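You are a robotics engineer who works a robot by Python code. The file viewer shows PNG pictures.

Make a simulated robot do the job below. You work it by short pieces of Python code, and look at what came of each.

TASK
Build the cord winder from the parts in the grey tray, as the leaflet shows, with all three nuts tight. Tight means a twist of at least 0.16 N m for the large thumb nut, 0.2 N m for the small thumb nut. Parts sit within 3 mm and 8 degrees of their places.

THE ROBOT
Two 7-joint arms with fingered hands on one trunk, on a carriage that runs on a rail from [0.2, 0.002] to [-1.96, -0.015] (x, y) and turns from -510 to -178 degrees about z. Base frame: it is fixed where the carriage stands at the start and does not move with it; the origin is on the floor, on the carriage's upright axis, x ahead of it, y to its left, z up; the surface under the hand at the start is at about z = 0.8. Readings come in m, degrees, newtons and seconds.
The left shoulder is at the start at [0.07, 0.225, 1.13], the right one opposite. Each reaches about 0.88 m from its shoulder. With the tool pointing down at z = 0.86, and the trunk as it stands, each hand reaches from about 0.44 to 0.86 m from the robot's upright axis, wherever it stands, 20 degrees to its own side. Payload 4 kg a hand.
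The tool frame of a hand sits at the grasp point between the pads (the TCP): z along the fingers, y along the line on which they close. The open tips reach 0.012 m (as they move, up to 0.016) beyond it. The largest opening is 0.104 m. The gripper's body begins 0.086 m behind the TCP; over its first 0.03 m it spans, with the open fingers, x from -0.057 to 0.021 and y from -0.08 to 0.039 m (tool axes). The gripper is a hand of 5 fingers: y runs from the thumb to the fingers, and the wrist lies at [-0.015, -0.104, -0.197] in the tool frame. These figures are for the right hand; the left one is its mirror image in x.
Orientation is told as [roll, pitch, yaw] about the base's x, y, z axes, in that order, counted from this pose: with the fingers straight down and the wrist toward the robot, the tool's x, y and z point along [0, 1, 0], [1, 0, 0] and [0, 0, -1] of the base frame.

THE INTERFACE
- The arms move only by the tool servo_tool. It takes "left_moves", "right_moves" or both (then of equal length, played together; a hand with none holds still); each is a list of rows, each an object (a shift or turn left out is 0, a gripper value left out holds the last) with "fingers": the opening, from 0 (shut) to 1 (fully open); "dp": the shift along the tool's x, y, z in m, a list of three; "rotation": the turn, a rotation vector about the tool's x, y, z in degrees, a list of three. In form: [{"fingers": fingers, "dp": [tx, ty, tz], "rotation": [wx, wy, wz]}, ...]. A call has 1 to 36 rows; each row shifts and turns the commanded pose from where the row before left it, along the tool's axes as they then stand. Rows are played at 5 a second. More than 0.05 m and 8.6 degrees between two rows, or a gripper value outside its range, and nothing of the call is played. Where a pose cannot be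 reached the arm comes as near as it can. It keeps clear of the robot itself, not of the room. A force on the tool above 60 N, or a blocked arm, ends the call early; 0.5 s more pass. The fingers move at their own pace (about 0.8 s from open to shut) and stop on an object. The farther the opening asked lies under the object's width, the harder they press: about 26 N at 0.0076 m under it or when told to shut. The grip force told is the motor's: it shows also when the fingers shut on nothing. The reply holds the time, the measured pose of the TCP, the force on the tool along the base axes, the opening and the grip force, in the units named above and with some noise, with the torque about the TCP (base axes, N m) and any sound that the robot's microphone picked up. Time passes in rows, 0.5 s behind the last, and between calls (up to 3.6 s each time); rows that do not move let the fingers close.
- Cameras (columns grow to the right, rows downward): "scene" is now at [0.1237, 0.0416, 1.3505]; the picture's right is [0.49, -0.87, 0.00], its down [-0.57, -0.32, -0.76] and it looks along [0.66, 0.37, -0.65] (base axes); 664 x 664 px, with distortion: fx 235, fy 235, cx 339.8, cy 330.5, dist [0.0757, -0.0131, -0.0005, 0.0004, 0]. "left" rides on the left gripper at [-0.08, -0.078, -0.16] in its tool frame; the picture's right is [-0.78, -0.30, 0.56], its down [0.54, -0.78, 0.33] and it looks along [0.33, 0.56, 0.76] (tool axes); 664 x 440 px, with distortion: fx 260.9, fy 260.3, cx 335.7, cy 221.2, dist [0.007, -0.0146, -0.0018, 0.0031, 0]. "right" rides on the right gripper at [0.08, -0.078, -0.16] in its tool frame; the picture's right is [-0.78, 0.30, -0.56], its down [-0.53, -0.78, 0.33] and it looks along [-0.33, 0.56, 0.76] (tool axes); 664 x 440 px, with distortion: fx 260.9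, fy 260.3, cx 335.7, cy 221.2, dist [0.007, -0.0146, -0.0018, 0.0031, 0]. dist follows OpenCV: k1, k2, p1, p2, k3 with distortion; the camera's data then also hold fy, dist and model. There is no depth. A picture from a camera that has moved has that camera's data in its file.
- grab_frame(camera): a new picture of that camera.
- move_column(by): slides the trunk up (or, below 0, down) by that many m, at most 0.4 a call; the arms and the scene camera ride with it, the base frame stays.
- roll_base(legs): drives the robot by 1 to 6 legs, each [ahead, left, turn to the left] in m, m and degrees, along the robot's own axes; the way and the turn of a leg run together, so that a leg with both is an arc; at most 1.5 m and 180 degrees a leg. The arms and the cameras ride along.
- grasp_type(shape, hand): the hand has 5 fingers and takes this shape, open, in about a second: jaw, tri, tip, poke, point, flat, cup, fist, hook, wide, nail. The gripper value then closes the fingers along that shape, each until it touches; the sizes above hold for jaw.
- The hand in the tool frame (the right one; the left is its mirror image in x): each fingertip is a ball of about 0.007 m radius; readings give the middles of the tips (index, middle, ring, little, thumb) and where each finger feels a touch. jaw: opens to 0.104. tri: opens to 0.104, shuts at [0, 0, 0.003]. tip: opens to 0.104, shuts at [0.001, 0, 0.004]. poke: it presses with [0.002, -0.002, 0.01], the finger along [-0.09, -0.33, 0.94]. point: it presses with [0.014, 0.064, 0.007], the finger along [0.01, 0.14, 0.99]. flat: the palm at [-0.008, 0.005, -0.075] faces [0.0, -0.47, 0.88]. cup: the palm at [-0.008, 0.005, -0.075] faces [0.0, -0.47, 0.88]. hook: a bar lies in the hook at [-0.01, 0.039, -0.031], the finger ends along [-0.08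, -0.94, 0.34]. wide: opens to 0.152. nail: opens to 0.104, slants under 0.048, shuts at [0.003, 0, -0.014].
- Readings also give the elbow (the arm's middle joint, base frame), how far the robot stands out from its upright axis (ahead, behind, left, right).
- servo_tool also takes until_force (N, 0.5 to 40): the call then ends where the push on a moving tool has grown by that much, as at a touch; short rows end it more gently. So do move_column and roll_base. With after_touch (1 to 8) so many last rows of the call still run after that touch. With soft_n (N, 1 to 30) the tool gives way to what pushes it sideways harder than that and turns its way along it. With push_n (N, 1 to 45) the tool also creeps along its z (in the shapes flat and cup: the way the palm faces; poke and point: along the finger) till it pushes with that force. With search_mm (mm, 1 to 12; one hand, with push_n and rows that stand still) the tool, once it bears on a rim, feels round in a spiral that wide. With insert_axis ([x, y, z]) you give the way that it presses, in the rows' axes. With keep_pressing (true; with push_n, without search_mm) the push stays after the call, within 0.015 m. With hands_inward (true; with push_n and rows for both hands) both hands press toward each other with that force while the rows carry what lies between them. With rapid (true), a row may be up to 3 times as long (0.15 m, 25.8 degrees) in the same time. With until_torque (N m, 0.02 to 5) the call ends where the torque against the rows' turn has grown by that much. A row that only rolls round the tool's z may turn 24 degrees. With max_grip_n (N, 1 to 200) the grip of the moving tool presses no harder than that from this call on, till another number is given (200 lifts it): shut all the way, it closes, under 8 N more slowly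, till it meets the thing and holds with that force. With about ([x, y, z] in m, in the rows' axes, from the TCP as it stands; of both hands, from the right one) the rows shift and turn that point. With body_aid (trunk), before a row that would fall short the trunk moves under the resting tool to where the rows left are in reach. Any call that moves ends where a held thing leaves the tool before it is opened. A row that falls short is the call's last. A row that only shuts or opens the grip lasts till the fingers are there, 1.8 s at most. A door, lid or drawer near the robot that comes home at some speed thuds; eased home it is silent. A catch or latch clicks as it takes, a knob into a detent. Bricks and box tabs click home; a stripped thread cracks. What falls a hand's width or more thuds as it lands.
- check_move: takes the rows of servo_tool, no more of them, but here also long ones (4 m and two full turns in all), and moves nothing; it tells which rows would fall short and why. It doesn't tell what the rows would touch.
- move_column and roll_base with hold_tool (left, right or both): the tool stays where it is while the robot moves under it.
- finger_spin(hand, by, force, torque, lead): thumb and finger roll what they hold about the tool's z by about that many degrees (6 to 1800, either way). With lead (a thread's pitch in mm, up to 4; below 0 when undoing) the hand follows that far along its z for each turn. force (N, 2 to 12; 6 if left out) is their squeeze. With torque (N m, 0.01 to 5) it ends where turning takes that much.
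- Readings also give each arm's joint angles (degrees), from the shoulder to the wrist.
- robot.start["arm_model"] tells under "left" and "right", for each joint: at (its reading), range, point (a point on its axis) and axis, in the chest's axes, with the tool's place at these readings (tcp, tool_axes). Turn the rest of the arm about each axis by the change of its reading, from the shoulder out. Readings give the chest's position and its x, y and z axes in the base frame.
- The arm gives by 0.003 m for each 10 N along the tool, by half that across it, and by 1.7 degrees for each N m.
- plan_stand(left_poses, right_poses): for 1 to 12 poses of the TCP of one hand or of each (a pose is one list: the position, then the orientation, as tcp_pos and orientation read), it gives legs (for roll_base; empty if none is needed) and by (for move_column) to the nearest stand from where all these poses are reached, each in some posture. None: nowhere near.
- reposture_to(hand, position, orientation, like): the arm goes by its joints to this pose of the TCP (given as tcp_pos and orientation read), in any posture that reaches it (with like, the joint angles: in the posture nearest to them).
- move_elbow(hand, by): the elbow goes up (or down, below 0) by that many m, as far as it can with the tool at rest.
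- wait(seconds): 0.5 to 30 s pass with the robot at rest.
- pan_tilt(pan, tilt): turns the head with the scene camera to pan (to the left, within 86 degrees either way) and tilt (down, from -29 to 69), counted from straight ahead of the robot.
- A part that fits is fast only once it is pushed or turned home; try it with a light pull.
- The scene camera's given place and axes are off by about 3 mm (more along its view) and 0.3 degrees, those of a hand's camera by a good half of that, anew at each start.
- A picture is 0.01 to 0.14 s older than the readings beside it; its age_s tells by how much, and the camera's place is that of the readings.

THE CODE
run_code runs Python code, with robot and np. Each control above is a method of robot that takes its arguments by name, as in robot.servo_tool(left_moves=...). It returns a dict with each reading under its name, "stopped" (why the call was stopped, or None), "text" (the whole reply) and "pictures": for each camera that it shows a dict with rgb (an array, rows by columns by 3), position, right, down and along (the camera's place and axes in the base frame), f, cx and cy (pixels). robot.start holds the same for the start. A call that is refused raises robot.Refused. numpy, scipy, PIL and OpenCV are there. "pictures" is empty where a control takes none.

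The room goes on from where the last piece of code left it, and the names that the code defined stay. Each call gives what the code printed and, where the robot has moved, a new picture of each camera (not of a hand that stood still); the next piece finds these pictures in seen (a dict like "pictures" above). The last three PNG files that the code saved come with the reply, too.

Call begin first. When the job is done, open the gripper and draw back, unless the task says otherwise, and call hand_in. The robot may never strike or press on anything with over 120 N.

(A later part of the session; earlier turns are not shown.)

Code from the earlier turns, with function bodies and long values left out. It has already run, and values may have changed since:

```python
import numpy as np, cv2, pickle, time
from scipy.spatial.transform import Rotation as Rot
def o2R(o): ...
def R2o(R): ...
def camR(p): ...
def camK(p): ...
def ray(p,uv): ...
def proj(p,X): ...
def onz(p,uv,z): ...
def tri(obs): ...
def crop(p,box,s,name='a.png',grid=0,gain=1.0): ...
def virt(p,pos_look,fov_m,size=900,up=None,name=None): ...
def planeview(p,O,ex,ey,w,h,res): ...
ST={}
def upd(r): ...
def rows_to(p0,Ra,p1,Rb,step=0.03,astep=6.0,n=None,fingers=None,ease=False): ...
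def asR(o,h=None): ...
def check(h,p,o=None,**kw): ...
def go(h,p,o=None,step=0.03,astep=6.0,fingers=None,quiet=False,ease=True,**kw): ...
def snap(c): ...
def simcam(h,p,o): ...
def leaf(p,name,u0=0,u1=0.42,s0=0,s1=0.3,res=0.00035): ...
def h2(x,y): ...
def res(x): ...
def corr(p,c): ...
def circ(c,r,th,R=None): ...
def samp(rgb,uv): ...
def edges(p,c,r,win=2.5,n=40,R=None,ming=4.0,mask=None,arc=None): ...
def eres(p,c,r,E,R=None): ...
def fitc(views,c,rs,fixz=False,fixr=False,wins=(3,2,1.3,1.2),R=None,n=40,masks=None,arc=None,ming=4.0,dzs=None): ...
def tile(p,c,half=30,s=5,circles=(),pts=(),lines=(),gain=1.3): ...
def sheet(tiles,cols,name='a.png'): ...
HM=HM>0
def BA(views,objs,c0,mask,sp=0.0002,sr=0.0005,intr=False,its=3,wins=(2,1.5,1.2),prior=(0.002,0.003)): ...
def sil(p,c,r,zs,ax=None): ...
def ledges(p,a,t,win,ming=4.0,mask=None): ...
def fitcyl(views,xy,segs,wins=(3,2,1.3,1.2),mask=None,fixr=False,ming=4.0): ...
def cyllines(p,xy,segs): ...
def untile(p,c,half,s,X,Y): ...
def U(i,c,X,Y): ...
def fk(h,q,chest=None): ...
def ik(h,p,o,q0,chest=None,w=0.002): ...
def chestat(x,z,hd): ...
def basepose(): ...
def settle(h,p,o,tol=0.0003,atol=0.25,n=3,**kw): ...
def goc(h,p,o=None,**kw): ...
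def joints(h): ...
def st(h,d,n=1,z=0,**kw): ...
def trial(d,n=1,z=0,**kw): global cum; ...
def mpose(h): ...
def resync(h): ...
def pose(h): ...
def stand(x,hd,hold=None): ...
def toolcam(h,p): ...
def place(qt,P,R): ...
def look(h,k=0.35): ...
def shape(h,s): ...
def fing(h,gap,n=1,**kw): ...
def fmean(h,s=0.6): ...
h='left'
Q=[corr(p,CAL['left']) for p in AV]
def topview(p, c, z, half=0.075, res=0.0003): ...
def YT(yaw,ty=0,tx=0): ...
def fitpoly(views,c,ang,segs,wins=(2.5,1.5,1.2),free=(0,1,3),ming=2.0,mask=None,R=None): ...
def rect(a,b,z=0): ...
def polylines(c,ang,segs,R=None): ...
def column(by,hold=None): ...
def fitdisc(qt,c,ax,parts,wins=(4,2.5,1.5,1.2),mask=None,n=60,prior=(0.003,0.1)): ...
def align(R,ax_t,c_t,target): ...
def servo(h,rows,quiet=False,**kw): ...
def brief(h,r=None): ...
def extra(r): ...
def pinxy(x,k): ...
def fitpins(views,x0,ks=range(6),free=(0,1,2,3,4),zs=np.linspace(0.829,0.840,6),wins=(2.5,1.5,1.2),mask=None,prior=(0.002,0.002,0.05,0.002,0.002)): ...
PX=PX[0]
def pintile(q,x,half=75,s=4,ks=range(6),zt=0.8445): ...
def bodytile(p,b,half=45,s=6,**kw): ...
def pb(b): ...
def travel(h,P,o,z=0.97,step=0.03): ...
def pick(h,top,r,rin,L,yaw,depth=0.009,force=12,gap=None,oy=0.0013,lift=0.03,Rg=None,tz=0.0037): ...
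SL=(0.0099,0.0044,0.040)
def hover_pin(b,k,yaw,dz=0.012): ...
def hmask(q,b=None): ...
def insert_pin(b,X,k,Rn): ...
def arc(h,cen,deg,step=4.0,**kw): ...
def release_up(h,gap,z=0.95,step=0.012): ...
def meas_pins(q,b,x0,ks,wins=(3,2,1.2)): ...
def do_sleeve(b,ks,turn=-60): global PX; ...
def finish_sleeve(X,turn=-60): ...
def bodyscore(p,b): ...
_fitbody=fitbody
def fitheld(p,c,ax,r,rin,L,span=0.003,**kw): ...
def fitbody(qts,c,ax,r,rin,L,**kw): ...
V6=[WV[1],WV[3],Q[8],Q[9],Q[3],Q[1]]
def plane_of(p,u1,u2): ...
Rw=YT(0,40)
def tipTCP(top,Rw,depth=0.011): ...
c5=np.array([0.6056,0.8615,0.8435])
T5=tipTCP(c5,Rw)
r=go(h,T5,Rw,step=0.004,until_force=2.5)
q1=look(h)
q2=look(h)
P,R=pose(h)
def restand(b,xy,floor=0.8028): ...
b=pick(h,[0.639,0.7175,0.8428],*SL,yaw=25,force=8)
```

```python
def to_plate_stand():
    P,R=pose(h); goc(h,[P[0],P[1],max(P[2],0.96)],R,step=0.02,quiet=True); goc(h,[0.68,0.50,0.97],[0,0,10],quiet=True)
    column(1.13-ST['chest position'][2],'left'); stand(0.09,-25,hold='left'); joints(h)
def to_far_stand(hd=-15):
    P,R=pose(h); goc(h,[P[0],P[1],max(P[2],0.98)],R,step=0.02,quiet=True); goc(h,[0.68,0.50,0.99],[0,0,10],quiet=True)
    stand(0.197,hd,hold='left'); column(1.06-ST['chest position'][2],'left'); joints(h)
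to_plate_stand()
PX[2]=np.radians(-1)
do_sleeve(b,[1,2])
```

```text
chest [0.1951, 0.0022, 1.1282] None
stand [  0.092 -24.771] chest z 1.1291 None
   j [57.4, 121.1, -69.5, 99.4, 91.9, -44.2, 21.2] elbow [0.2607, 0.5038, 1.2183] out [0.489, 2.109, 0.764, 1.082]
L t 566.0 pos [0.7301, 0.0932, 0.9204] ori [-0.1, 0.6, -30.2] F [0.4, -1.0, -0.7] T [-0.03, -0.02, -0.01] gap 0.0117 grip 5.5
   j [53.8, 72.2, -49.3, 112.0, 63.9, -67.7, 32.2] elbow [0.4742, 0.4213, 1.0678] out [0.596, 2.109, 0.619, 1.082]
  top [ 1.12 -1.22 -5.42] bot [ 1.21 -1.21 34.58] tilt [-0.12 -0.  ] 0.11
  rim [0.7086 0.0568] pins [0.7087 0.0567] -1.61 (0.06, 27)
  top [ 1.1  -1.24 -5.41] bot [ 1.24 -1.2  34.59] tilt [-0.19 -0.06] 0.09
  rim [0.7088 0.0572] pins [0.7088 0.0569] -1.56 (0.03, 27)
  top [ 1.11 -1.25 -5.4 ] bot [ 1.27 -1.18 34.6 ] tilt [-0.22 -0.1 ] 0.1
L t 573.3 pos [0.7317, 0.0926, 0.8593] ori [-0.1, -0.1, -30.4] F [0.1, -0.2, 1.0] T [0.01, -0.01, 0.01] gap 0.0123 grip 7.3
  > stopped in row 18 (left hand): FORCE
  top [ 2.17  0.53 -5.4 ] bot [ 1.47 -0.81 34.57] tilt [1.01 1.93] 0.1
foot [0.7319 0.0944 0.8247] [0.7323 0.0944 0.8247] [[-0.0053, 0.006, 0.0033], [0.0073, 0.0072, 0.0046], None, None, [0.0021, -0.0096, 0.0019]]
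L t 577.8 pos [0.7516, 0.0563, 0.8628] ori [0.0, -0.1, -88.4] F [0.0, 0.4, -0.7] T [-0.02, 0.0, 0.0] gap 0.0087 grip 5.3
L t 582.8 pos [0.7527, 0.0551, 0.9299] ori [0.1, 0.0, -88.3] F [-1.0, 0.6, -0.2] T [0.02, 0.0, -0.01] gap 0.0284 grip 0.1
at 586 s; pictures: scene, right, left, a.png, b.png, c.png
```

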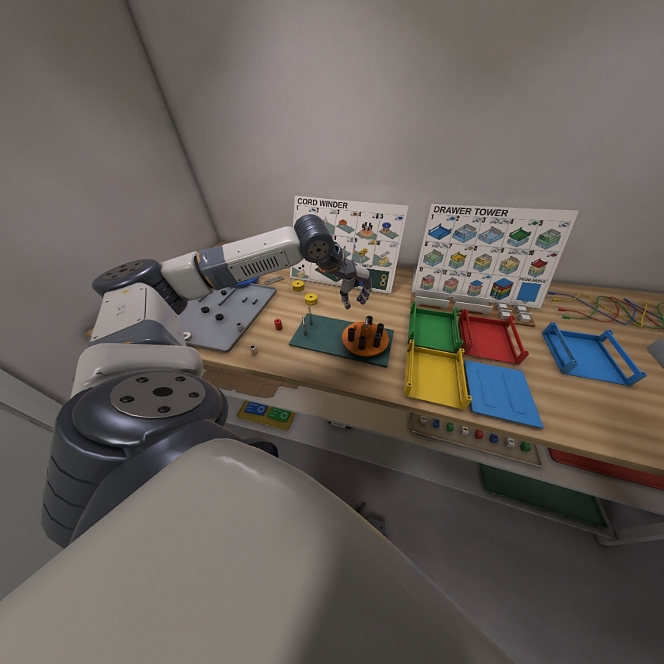

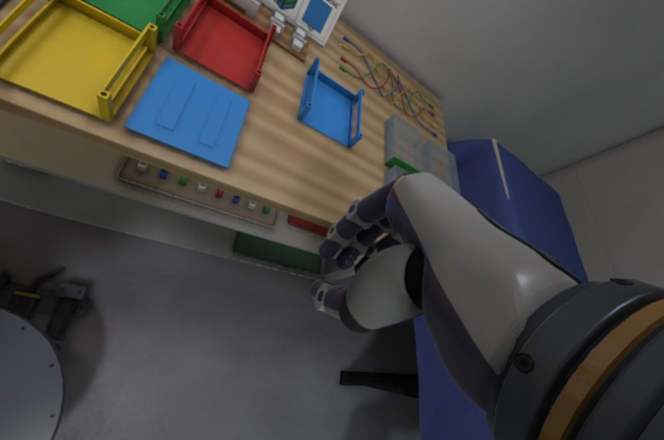

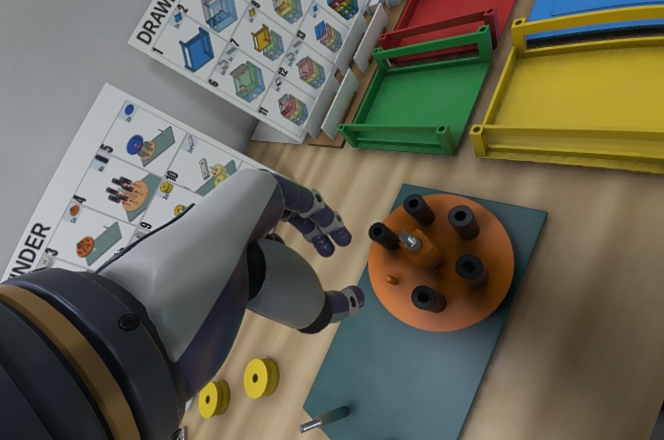

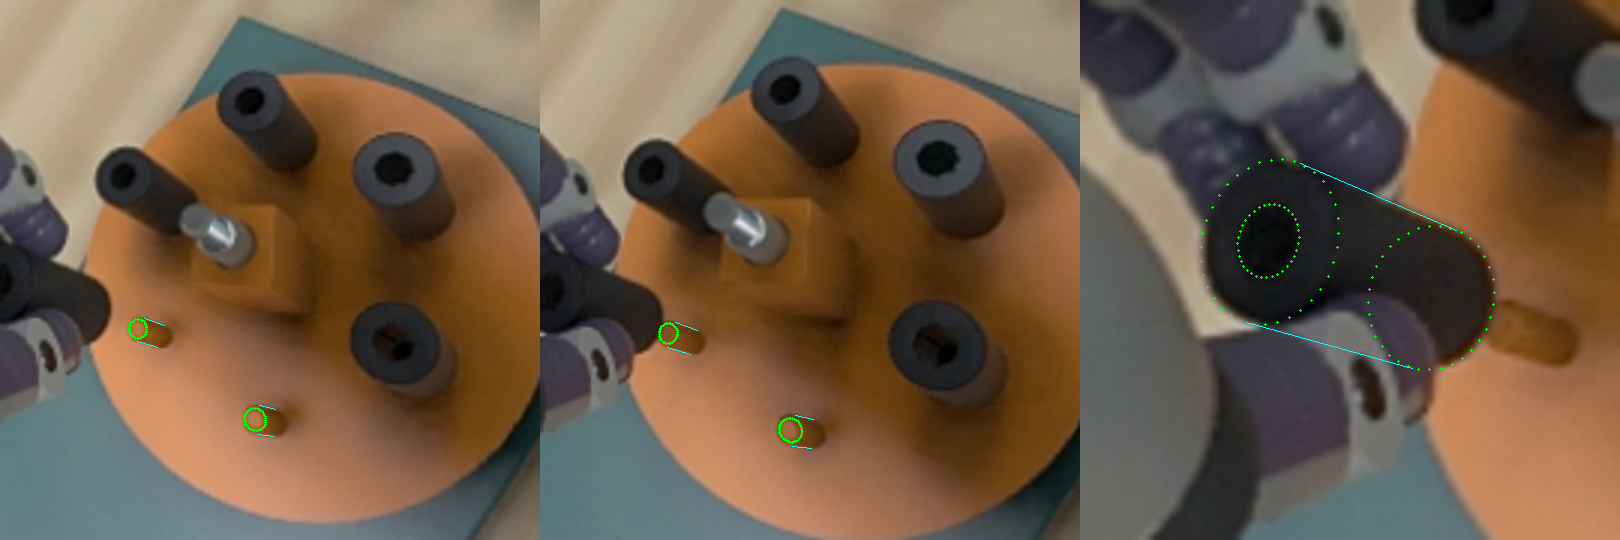

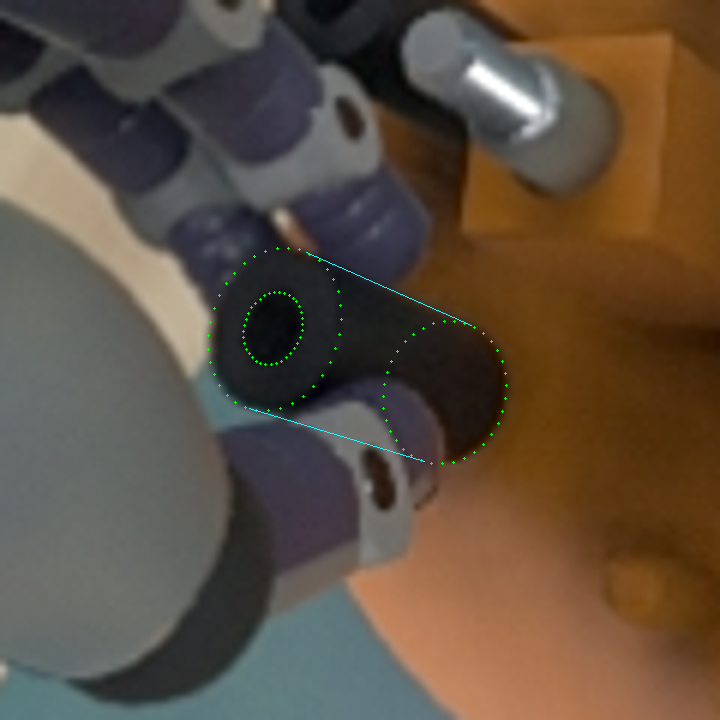

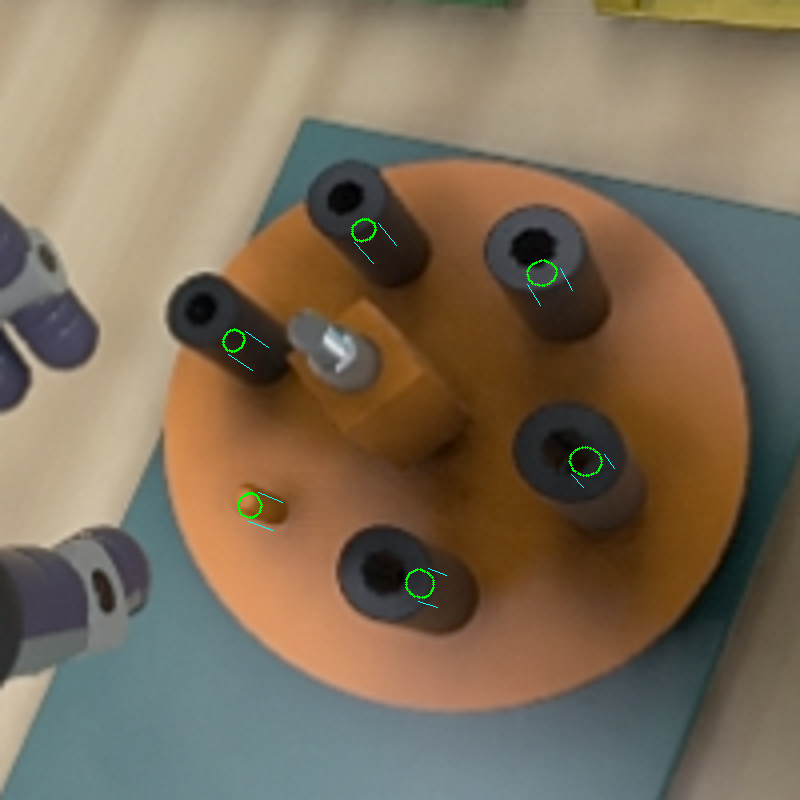

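```python
to_far_stand()
Rw=YT(0,43); zt=Rw[:,2]
goc(h,[0.70,0.78,0.93],Rw,step=0.02,astep=4); shape(h,'tip'); fing(h,0.040,1)
c6=np.array([0.7069,0.8915,0.8395]); T6=tipTCP(c6,Rw)
print(check(h,T6,Rw).split('\n')[0])
goc(h,T6-zt*0.06,Rw,step=0.012,until_force=3); q1=look(h)
r=goc(h,T6-zt*0.028,Rw,step=0.006,until_force=2); q2=look(h); joints(h); print(ST['left_fingertips'],ST.get('left_touch'))
for q in (q1,q2): pb(_fitbody(q,c6,[0,0,1],*SL,tprior=0.0005,zprior=0.0002))
bb=_fitbody([q1,q2]+V6,c6,[0,0,1],*SL,tprior=0.0005,zprior=0.003); pb(bb)
sheet([bodytile(q,bb,70,4,gain=1.8) for q in (q1,q2)],2)
```

```text
stand [  0.197 -14.958] chest z 1.1295 None
chest [0.1961, 0.0017, 1.0613] None
   j [58.6, 124.2, -53.1, 110.3, 97.5, -58.0, 20.0] elbow [0.255, 0.5191, 1.1655] out [0.489, 2.324, 0.673, 0.753]
L t 601.2 pos [0.7011, 0.7792, 0.93] ori [43.0, 0.0, -0.1] F [1.0, 0.3, 0.0] T [0.0, -0.01, 0.01] gap 0.0284 grip 0.0
L t 604.1 pos [0.7012, 0.779, 0.93] ori [43.0, 0.0, -0.1] F [-1.0, -0.1, -0.6] T [0.01, 0.01, -0.01] gap 0.0391 grip 0.1
every row is in reach
L t 608.2 pos [0.7059, 0.8483, 0.8746] ori [43.0, 0.0, -0.1] F [-1.0, -0.2, -0.1] T [0.03, 0.01, -0.05] gap 0.0397 grip 0.1
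L t 610.4 pos [0.7087, 0.8691, 0.8512] ori [43.0, 0.0, -0.1] F [-1.0, -0.3, 0.8] T [0.02, -0.01, 0.02] gap 0.0397 grip 0.0
   j [60.3, 100.7, -85.9, 49.5, 103.7, -20.7, -48.5] elbow [0.372, 0.5365, 1.0838] out [0.488, 2.324, 0.992, 0.753]
[[-0.0016, 0.0264, 0.0044], [0.0091, -0.0043, -0.0468], [0.0252, -0.0075, -0.0541], [0.036, -0.0077, -0.0622], [0.0004, -0.0281, 0.0022]] [[-0.0049, 0.0056, 0.0024], [0.0051, 0.0073, 0.0091], None, None, [-0.0003, -0.0099, 0.0021]]
  top [705.8  890.16 839.49] bot [705.8  890.15 799.49] tilt [0. 0.] 0.26
  top [705.56 888.54 839.49] bot [705.56 888.54 799.49] tilt [0.   0.01] 0.29
  top [706.6  891.18 838.62] bot [706.6  891.19 798.62] tilt [-0.01 -0.  ] 0.33
at 610 s; pictures: scene, right, left, a.png
```

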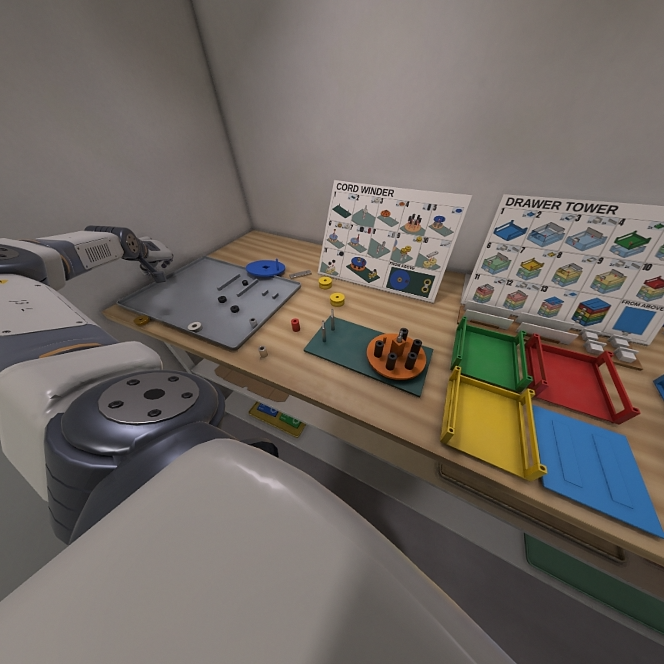

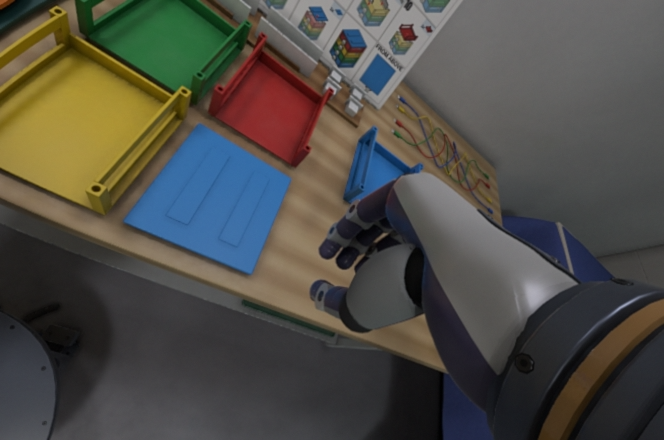

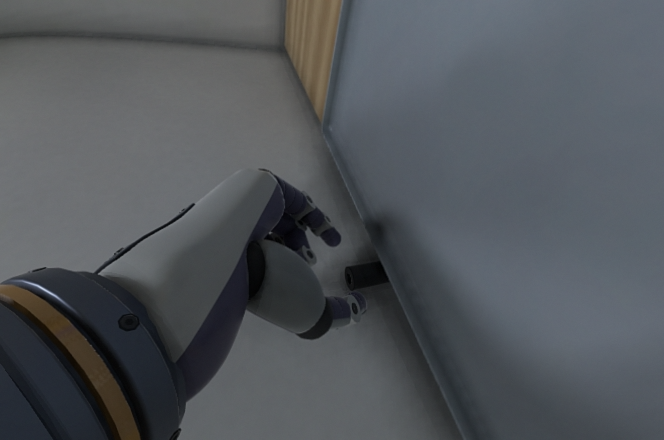

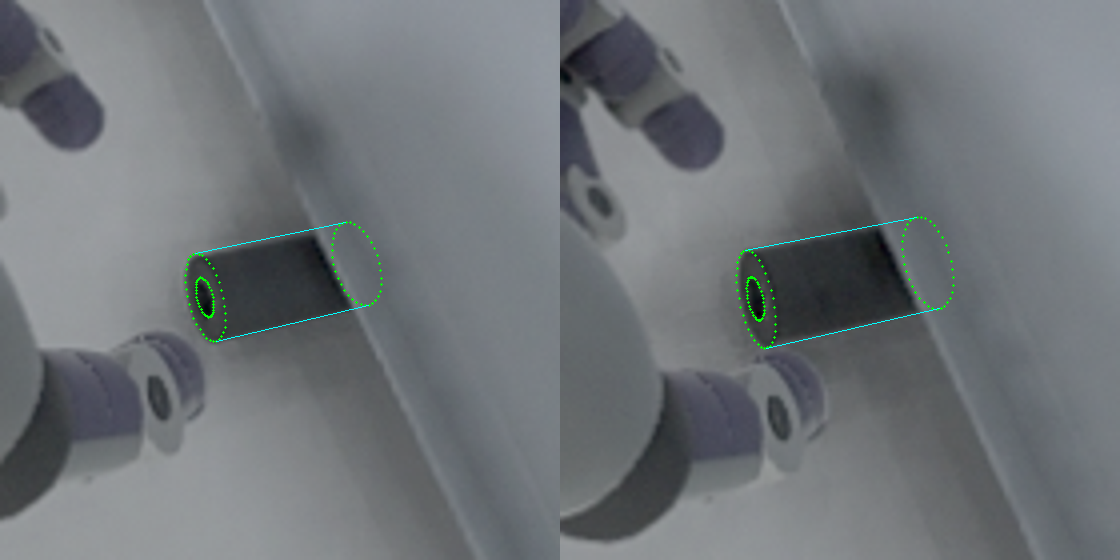

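```python
def upd(r):
    if 'time_s' in r:
        for k in ('left_touch','right_touch'): ST.pop(k,None)
    ST.update({k:v for k,v in r.items() if k!='pictures'}); return r
c6=np.array([0.7066,0.8915,0.8395]); T6=tipTCP(c6,Rw)
r=go(h,T6,Rw,step=0.0025,until_force=1.8); q1=look(h); print(ST.get('left_touch'))
assert not r['stopped']
fing(h,0,1,max_grip_n=6); servo(h,[{}]*3); print(ST.get('left_touch'),ST['left_fingertips']); q2=look(h)
P,R=pose(h); b=fitbody(q2['tool'],R.T@(c6-P),R.T@[0,0,1.],*SL,zprior=0.002); pb(b)
sheet([tile(q1,c6-[0,0,0.02],45,6,gain=1.8),bodytile(q2['tool'],b,45,6,gain=1.8)],2)
```

```text
L t 613.8 pos [0.7052, 0.8904, 0.8302] ori [43.0, 0.0, -0.1] F [0.1, 0.1, 0.6] T [0.01, 0.0, 0.0] gap 0.0397 grip 0.0
None
L t 615.5 pos [0.7053, 0.8902, 0.83] ori [43.0, 0.0, -0.1] F [-0.5, 0.3, 0.3] T [0.0, -0.01, 0.0] gap 0.0157 grip 5.2
L t 616.3 pos [0.7053, 0.8903, 0.83] ori [43.0, 0.0, -0.1] F [-0.5, -0.5, 0.5] T [0.02, 0.04, 0.01] gap 0.0153 grip 5.5
[[-0.0015, 0.0109, 0.0017], None, None, None, [-0.0016, -0.0077, 0.0014]] [[0.0007, 0.0152, 0.0038], [0.0082, -0.0026, -0.0573], [0.0253, -0.0065, -0.0644], [0.036, -0.0065, -0.0688], [0.0005, -0.0145, 0.0028]]
  top [ 6.31  2.38 -4.36] bot [-21.71   2.04  24.19] tilt [44.47  0.48] 0.27
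at 616 s; pictures: scene, left, a.png
```

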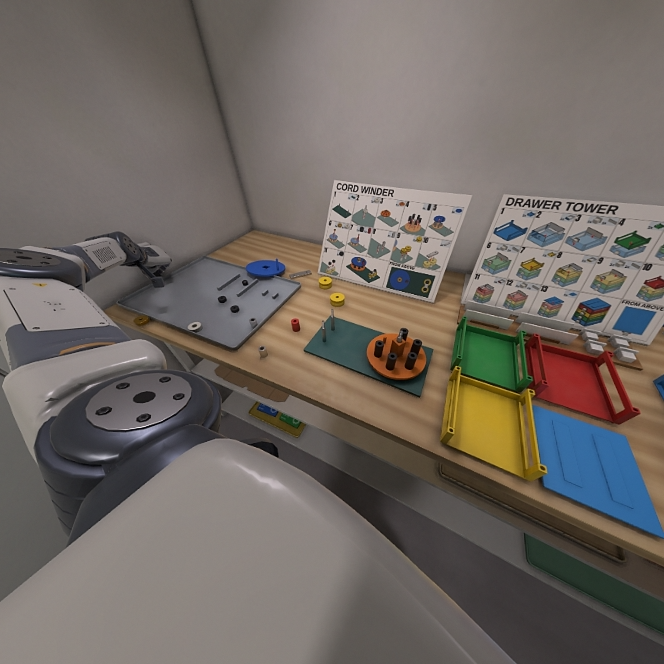

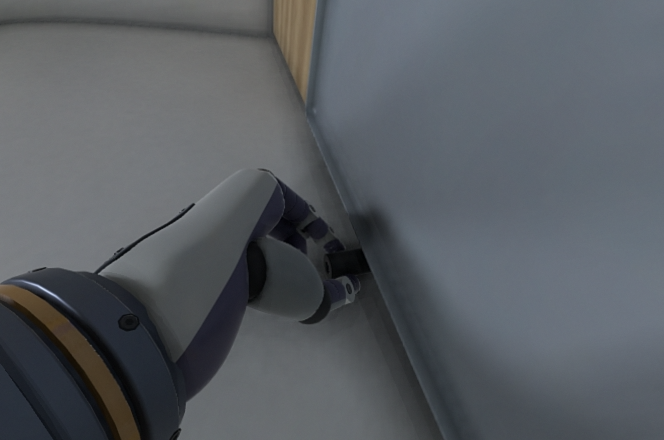

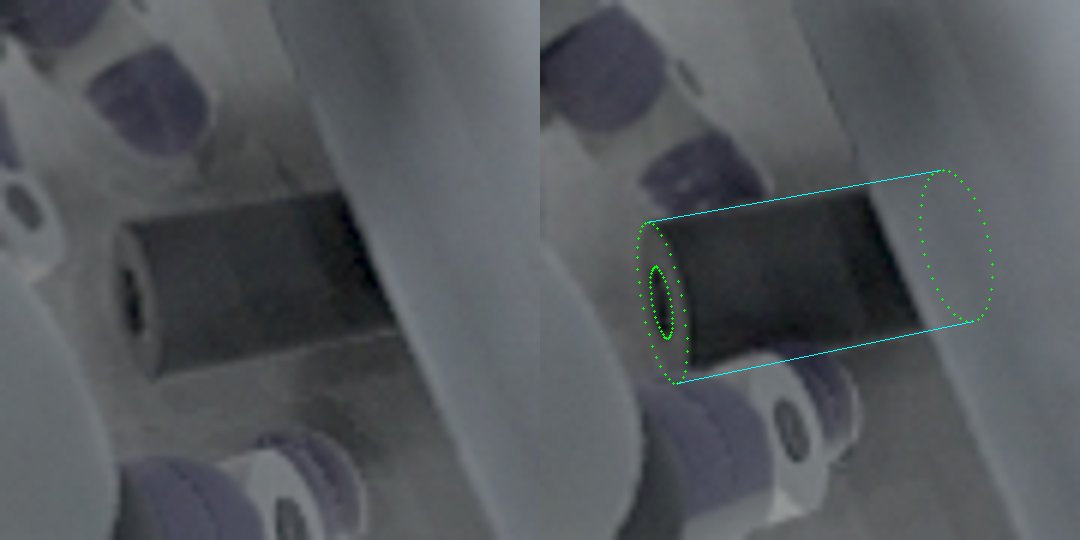

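```python
P,R=pose(h); r=go(h,P+[0,0,0.016],R,step=0.003,until_force=2.5); print(ST.get('left_touch'))
assert not r['stopped'] and ST['left_finger_gap']>0.01
P,R=pose(h); go(h,P+[0,-0.004,0.006],R,step=0.003); go(h,P+[0,-0.04,0.008],R,step=0.006); print(ST.get('left_touch'))
q=look(h); b=fitbody(q['tool'],b['c'],b['ax'],*SL,zprior=0.002); pb(b)
sheet([bodytile(q['tool'],b,45,6,gain=1.8)],1)
```

```text
L t 618.4 pos [0.706, 0.8906, 0.8456] ori [43.0, 0.0, -0.1] F [0.5, 0.7, 0.7] T [-0.05, 0.02, -0.01] gap 0.0153 grip 5.7
[[-0.0019, 0.0118, 0.0019], None, None, None, [-0.0014, -0.009, 0.0026]]
L t 619.9 pos [0.7073, 0.8864, 0.8539] ori [43.0, 0.0, -0.1] F [-1.1, -0.2, 0.6] T [0.0, -0.01, -0.01] gap 0.0153 grip 5.4
L t 622.1 pos [0.7057, 0.8503, 0.8539] ori [43.0, 0.0, -0.1] F [0.2, -0.4, 0.4] T [0.0, 0.0, 0.0] gap 0.0153 grip 5.8
[[-0.002, 0.0104, 0.0018], None, None, None, [-0.0013, -0.0075, 0.0023]]
  top [ 6.44  2.48 -3.99] bot [-21.35   2.22  24.78] tilt [44.    0.37] 0.12
at 622 s; pictures: scene, left, a.png
```

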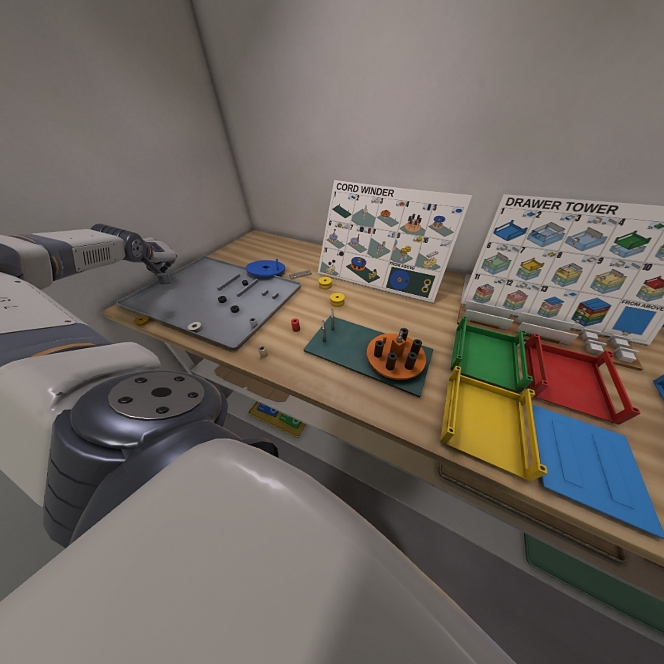

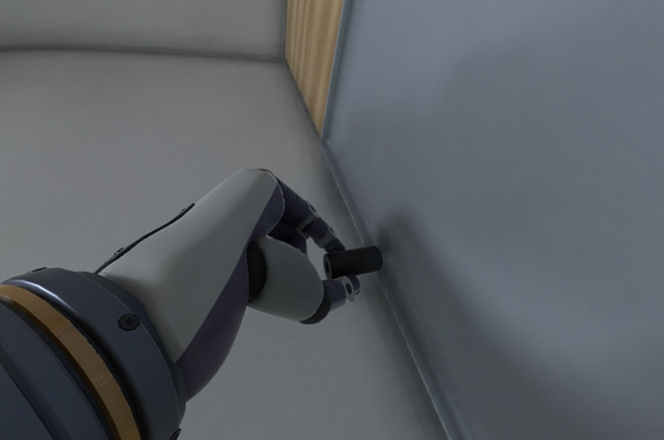

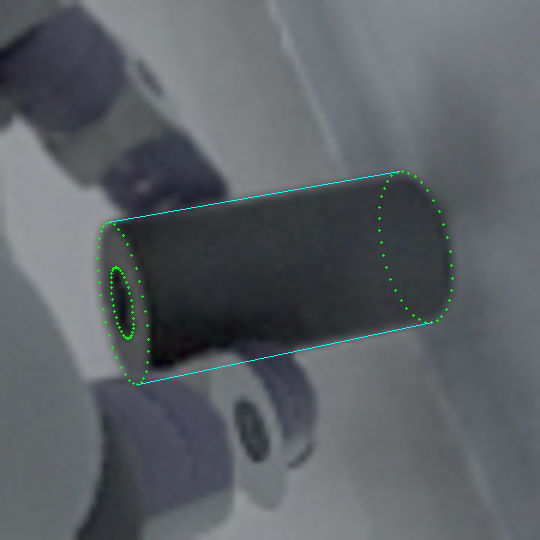

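```python
bb6=restand(b,[0.64,0.72])
goc(h,[0.64,0.68,0.93],[0,0,15],step=0.02,astep=4); shape(h,'tri')
b=pick(h,np.r_[bb6['c'][:2],0.8428],*SL,yaw=25,force=8)
```

```text
L t 624.4 pos [0.7065, 0.8468, 0.8789] ori [43.0, 0.0, -0.1] F [0.1, -0.5, -1.1] T [-0.03, -0.01, 0.03] gap 0.0153 grip 5.6
L t 627.4 pos [0.6408, 0.7202, 0.8844] ori [43.0, 0.0, -0.1] F [-0.8, -0.2, 0.7] T [0.01, 0.01, 0.05] gap 0.0149 grip 5.6
  top [ 6.35  2.55 -4.04] bot [-21.43   2.23  24.74] tilt [43.98  0.46] 0.09
[[-0.0019, 0.0108, 0.0024], None, None, None, [-0.002, -0.0087, 0.0025]]
[43.9829 -0.4556 -0.0039]
L t 629.5 pos [0.6367, 0.7171, 0.8429] ori [43.8, -0.8, 0.1] F [0.3, 0.3, 0.5] T [0.02, -0.03, 0.01] gap 0.0149 grip 5.3
L t 632.5 pos [0.6376, 0.7183, 0.8348] ori [43.9, -0.7, -0.1] F [-1.2, -0.3, -0.1] T [0.0, 0.01, 0.01] gap 0.0149 grip 5.6
  > stopped in row 13 (left hand): FORCE
foot [0.6399 0.7199 0.8021]
L t 634.3 pos [0.6376, 0.7185, 0.8346] ori [43.9, -0.7, 0.0] F [-0.1, -1.0, -0.7] T [-0.04, -0.01, 0.04] gap 0.0376 grip 0.0
L t 636.3 pos [0.6376, 0.6901, 0.8616] ori [43.9, -0.7, 0.0] F [-0.3, 0.1, -0.3] T [0.02, 0.01, 0.03] gap 0.0376 grip 0.1
  top [639.1  718.71 842.78] bot [639.09 718.7  802.78] tilt [0.02 0.02] 0.18
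L t 639.8 pos [0.6422, 0.68, 0.9314] ori [-0.3, 0.0, 14.6] F [0.1, -0.8, -0.8] T [-0.01, 0.03, -0.02] gap 0.0376 grip 0.1
L t 647.8 pos [0.6362, 0.7194, 0.8866] ori [0.0, 0.0, 24.9] F [-1.1, -1.1, -0.5] T [0.04, 0.01, -0.03] gap 0.0359 grip 0.0
   j [64.3, 121.2, -80.1, 79.6, 106.7, -43.4, -2.5] elbow [0.263, 0.5322, 1.1341] out [0.488, 2.324, 0.869, 0.753]
  top [639.54 716.62 842.8 ] bot [639.55 716.64 802.8 ] tilt [-0.02 -0.02] 0.13
  top [639.43 717.39 842.8 ] bot [639.48 717.59 802.8 ] tilt [-0.08 -0.3 ] 0.14
L t 653.8 pos [0.6379, 0.717, 0.837] ori [0.0, 0.1, 24.9] F [-0.2, 0.7, 0.0] T [-0.03, -0.03, 0.02] gap 0.011 grip 7.1
  touch [[-0.0057, 0.0087, 0.0045], [0.005, 0.0066, 0.0046], None, None, [-0.0004, -0.0104, 0.0039]]
  top [-1.49 -0.36 -5.4 ] bot [-0.79 -0.3  34.6 ] tilt [-1.   -0.09] 0.09
L t 655.8 pos [0.6378, 0.7167, 0.8687] ori [0.1, 0.0, 24.9] F [0.3, 0.1, -0.6] T [0.01, 0.03, 0.02] gap 0.0119 grip 7.4
  top [-0.79 -0.27 -5.41] bot [-1.06 -0.12 34.59] tilt [ 0.38 -0.22] 0.11
at 656 s; pictures: scene, left, b.png, c.png, a.png
```

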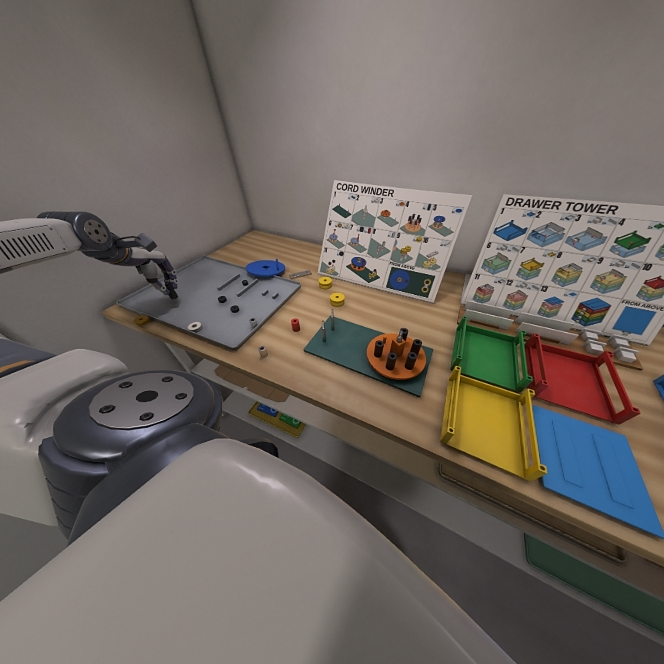

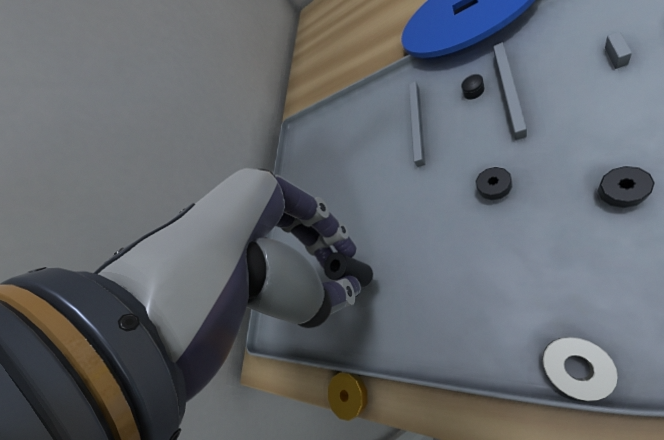

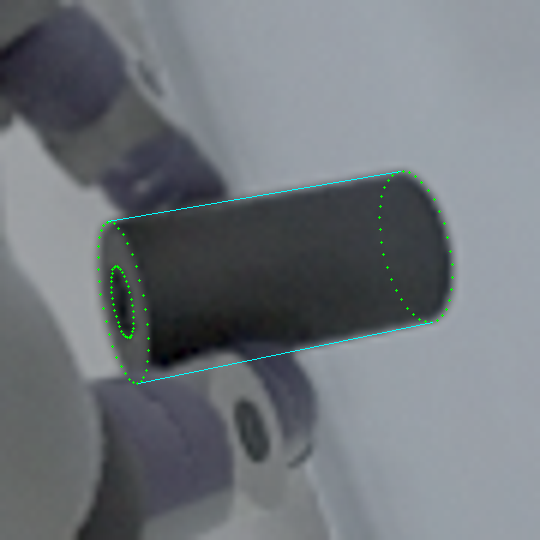

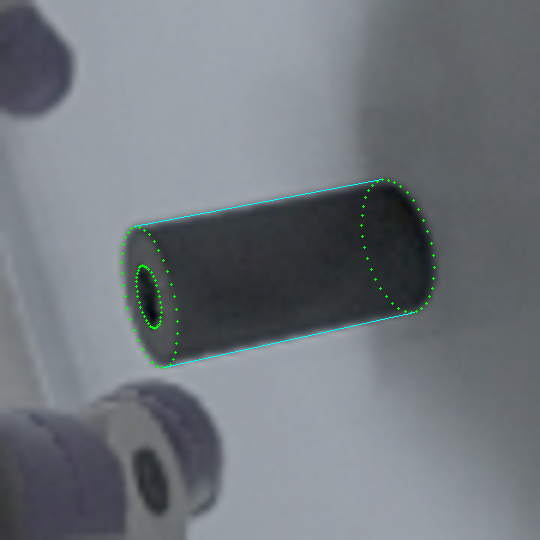

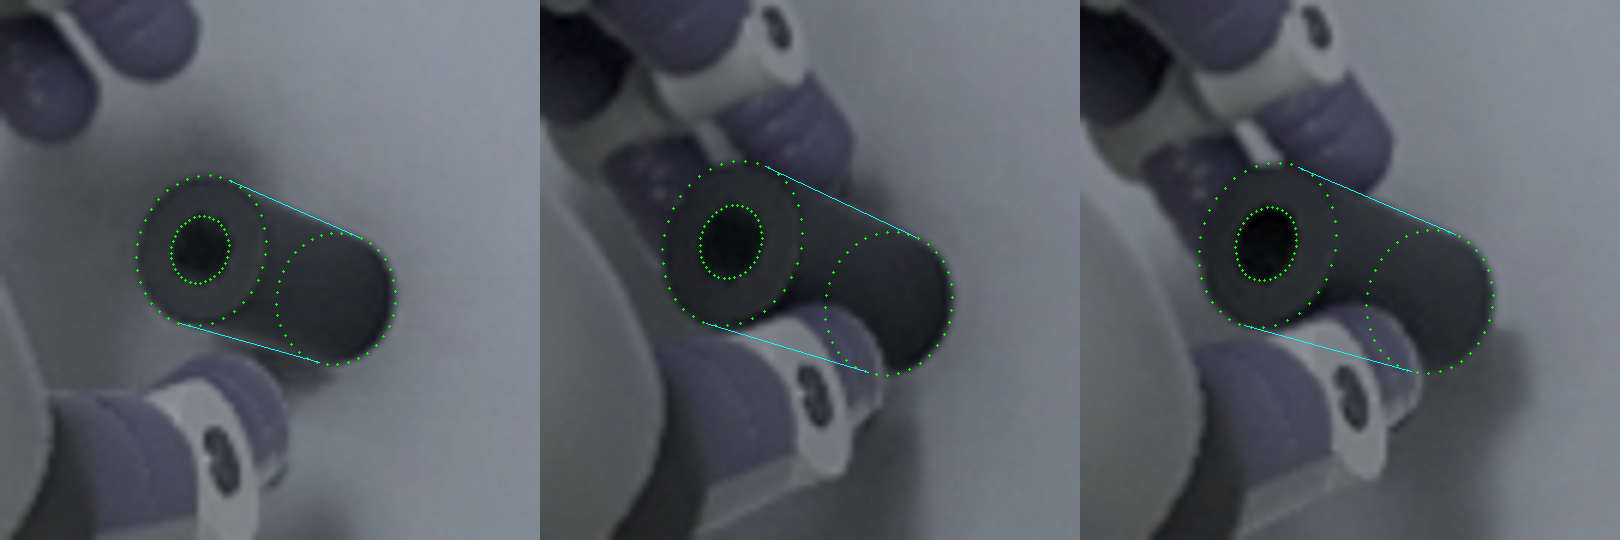

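```python
to_plate_stand()
PX[2]=np.radians(-1.8)
do_sleeve(b,[1])
```

```text
chest [0.1964, 0.0013, 1.1317] None
stand [  0.088 -24.961] chest z 1.1321 None
   j [50.9, 122.4, -68.0, 99.3, 95.2, -39.5, 20.8] elbow [0.2611, 0.4983, 1.2437] out [0.489, 2.104, 0.766, 1.088]
L t 671.9 pos [0.7309, 0.0939, 0.9202] ori [0.2, 0.3, -30.2] F [0.4, 0.3, -0.5] T [0.01, 0.0, 0.0] gap 0.0119 grip 6.9
   j [48.2, 70.9, -42.5, 112.0, 62.3, -69.6, 31.0] elbow [0.4728, 0.4189, 1.0555] out [0.595, 2.104, 0.618, 1.088]
  top [-0.72  0.12 -5.4 ] bot [-1.22 -0.2  34.6 ] tilt [0.72 0.45] 0.07
  rim [0.7094 0.0571] pins [0.7091 0.0569] -2.79 (0.05, 15)
  top [-0.78 -0.   -5.39] bot [-1.18 -0.17 34.61] tilt [0.58 0.24] 0.12
  rim [0.7082 0.0565] pins [0.7085 0.0566] -3.18 (0.02, 15)
  top [-0.75  0.17 -5.38] bot [-1.16 -0.19 34.62] tilt [0.59 0.52] 0.07
L t 679.2 pos [0.7334, 0.0929, 0.8603] ori [0.5, -0.4, -30.0] F [-0.3, -0.4, 1.1] T [-0.04, 0.03, -0.03] gap 0.0119 grip 8.0
  > stopped in row 18 (left hand): FORCE
  top [-0.39  0.46 -5.37] bot [-0.87 -0.2  34.62] tilt [0.69 0.94] 0.07
foot [0.7328 0.0937 0.8257] [0.7329 0.094  0.8257] [[-0.0052, 0.0082, 0.0036], [0.0061, 0.0071, 0.0039], None, None, [0.0002, -0.0103, 0.0025]]
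L t 683.4 pos [0.7543, 0.0568, 0.8614] ori [0.7, -0.6, -87.0] F [-0.3, 1.2, 1.1] T [-0.01, 0.0, 0.01] gap 0.0107 grip 8.0
L t 688.4 pos [0.7544, 0.0568, 0.9294] ori [0.7, -0.6, -86.9] F [-0.1, -0.2, 0.2] T [0.0, 0.0, 0.01] gap 0.0317 grip 0.0
at 691 s; pictures: scene, right, left, a.png, b.png, c.png
```

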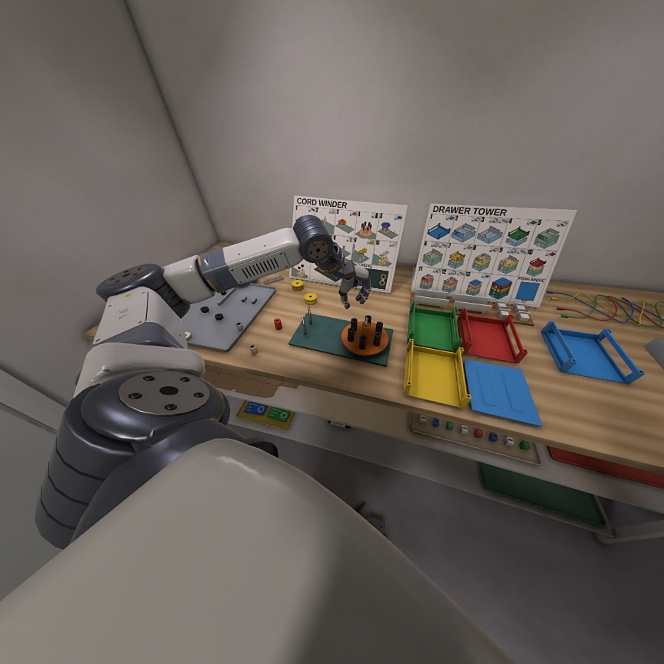

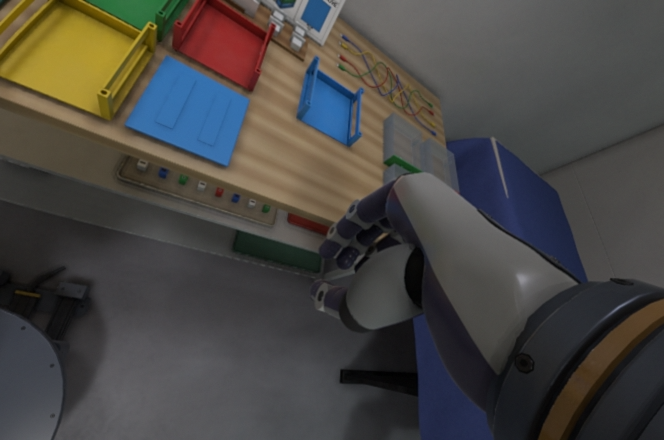

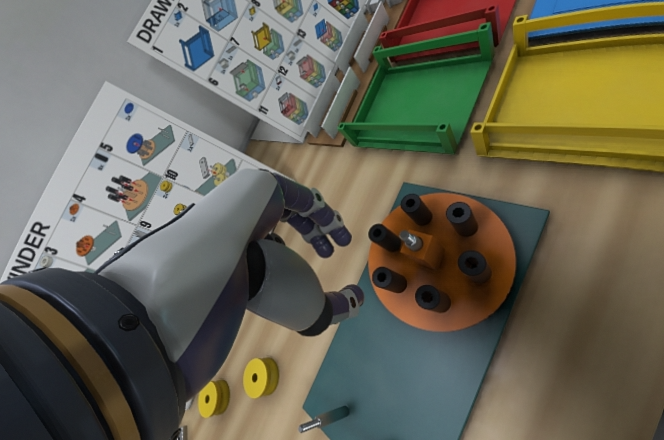

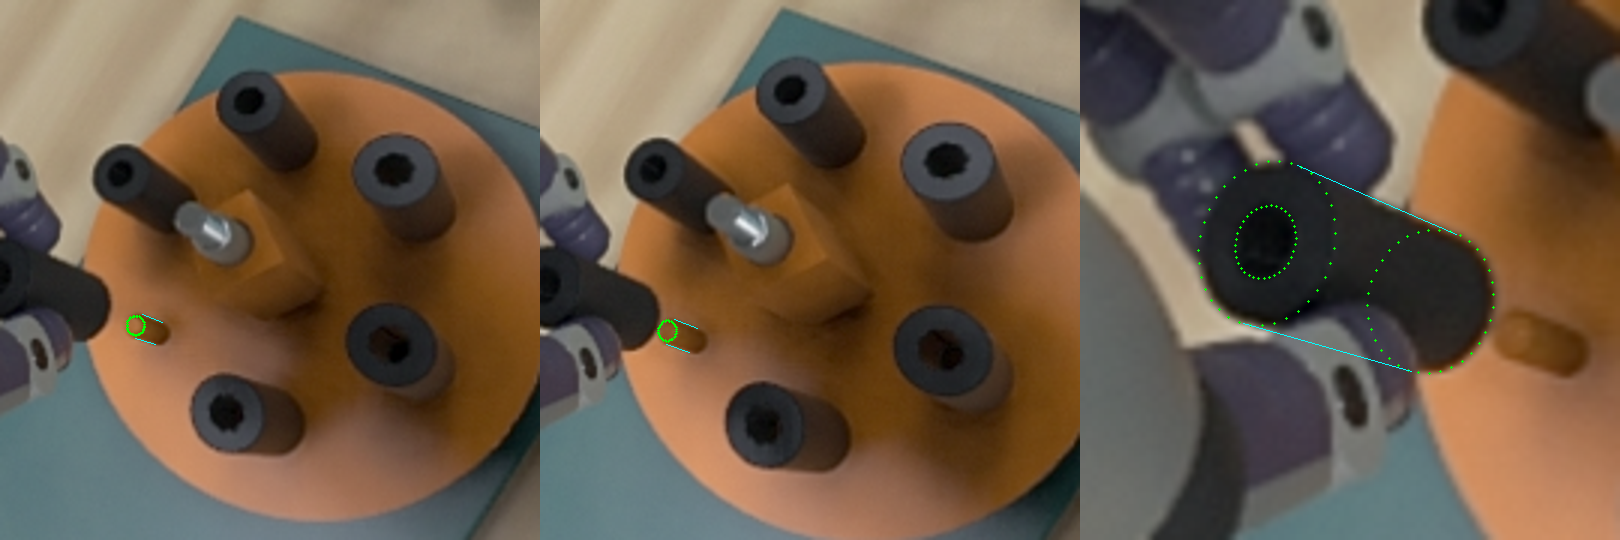

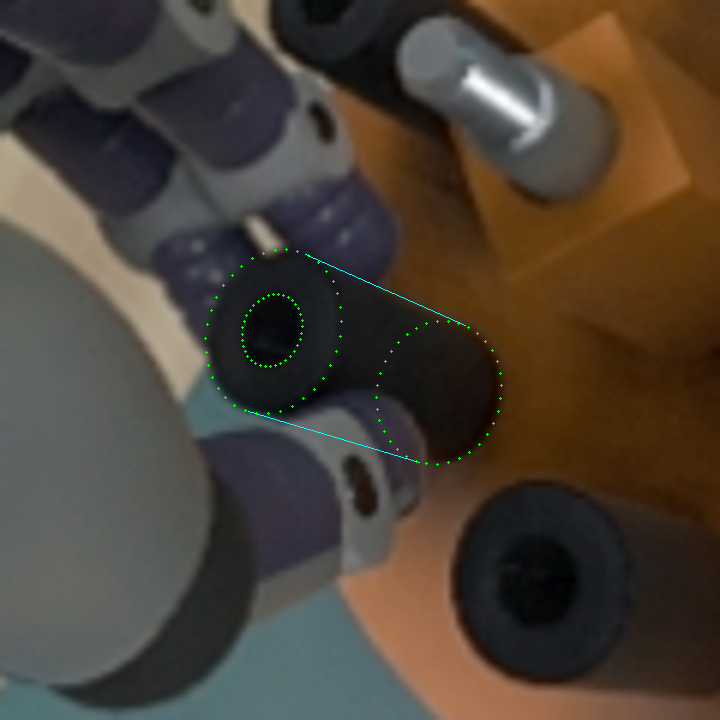

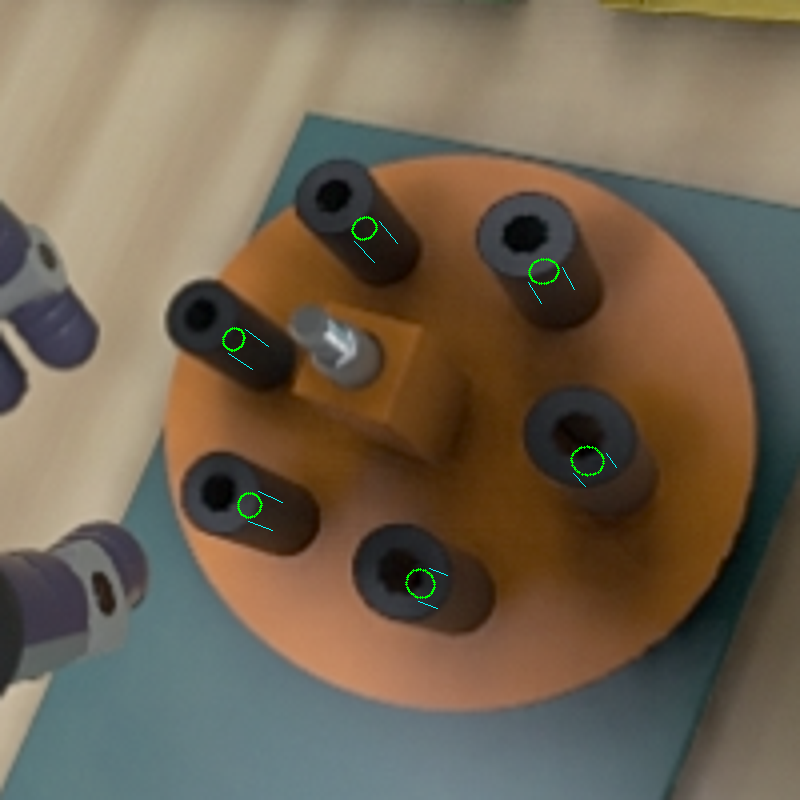

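```python
HV=[look(h)]
for P,o in (([0.735,0.09,0.935],[0,0,-75]),([0.68,0.095,0.935],[0,0,-5])):
    goc(h,P,o,step=0.02,quiet=True); servo(h,[{}],quiet=True); HV.append(look(h))
def sleeves(views,cen,ang=0):
    cs=[]
    for k in range(6):
        a=np.radians(ang+60*k); f=fitc(views,[cen[0]+0.0441*np.cos(a),cen[1]+0.0441*np.sin(a),0.8655],[0.0099,0.0044],fixr=True,wins=(4,2.5,1.5,1.2),masks=[HM]*len(views)); cs.append(f[0])
    cs=np.array(cs); c=cs.mean(0); an=(np.degrees(np.arctan2(cs[:,1]-c[1],cs[:,0]-c[0]))-60*np.arange(6)+180)%360-180
    print(cs[:,2],c,an.round(1),np.linalg.norm(cs[:,:2]-c[:2],axis=1)); return c,an.mean()
cS,aS=sleeves(HV,PX)
sq=fitpoly(HV,np.r_[cS[:2],0.8715],aS,rect(0.011,0.011),free=(0,1,2,3)); print(sq)
DV=[Q[6],Q[7],Q[9],Q[0],Q[4],Q[1]]
dd=fitdisc(DV,[0.923,0.6094,0.817],[0,0,1],[(0.070,0)],wins=(6,4,2.5,1.5,1.2),mask=HM,prior=(0.01,0.5)); print(dd[0],dd[1][:,2],dd[2:])
sheet([tile(q,dd[0],95,2.8,[(dd[0],0.07,dd[1])]) for q in DV],3,'a.png')
sheet([tile(q,sq[0],45,5,lines=polylines(sq[0],sq[1],rect(0.011,0.011))) for q in HV],3,'b.png')
```

```text
[0.8665 0.8657 0.8658 0.866  0.8664 0.8666] [0.7082 0.0564 0.8661] [0.7 1.1 1.1 1.1 1.3 1.8] [0.0439 0.0441 0.0442 0.0445 0.044  0.044 ]
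(array([0.7081, 0.0563, 0.8729]), 1.5466469491850643, 0.2, 96)
[0.9243 0.6095 0.8143] [ 0.1591 -0.0005  0.9873] (0.17, 344)
at 697 s; pictures: scene, left, a.png, b.png
```

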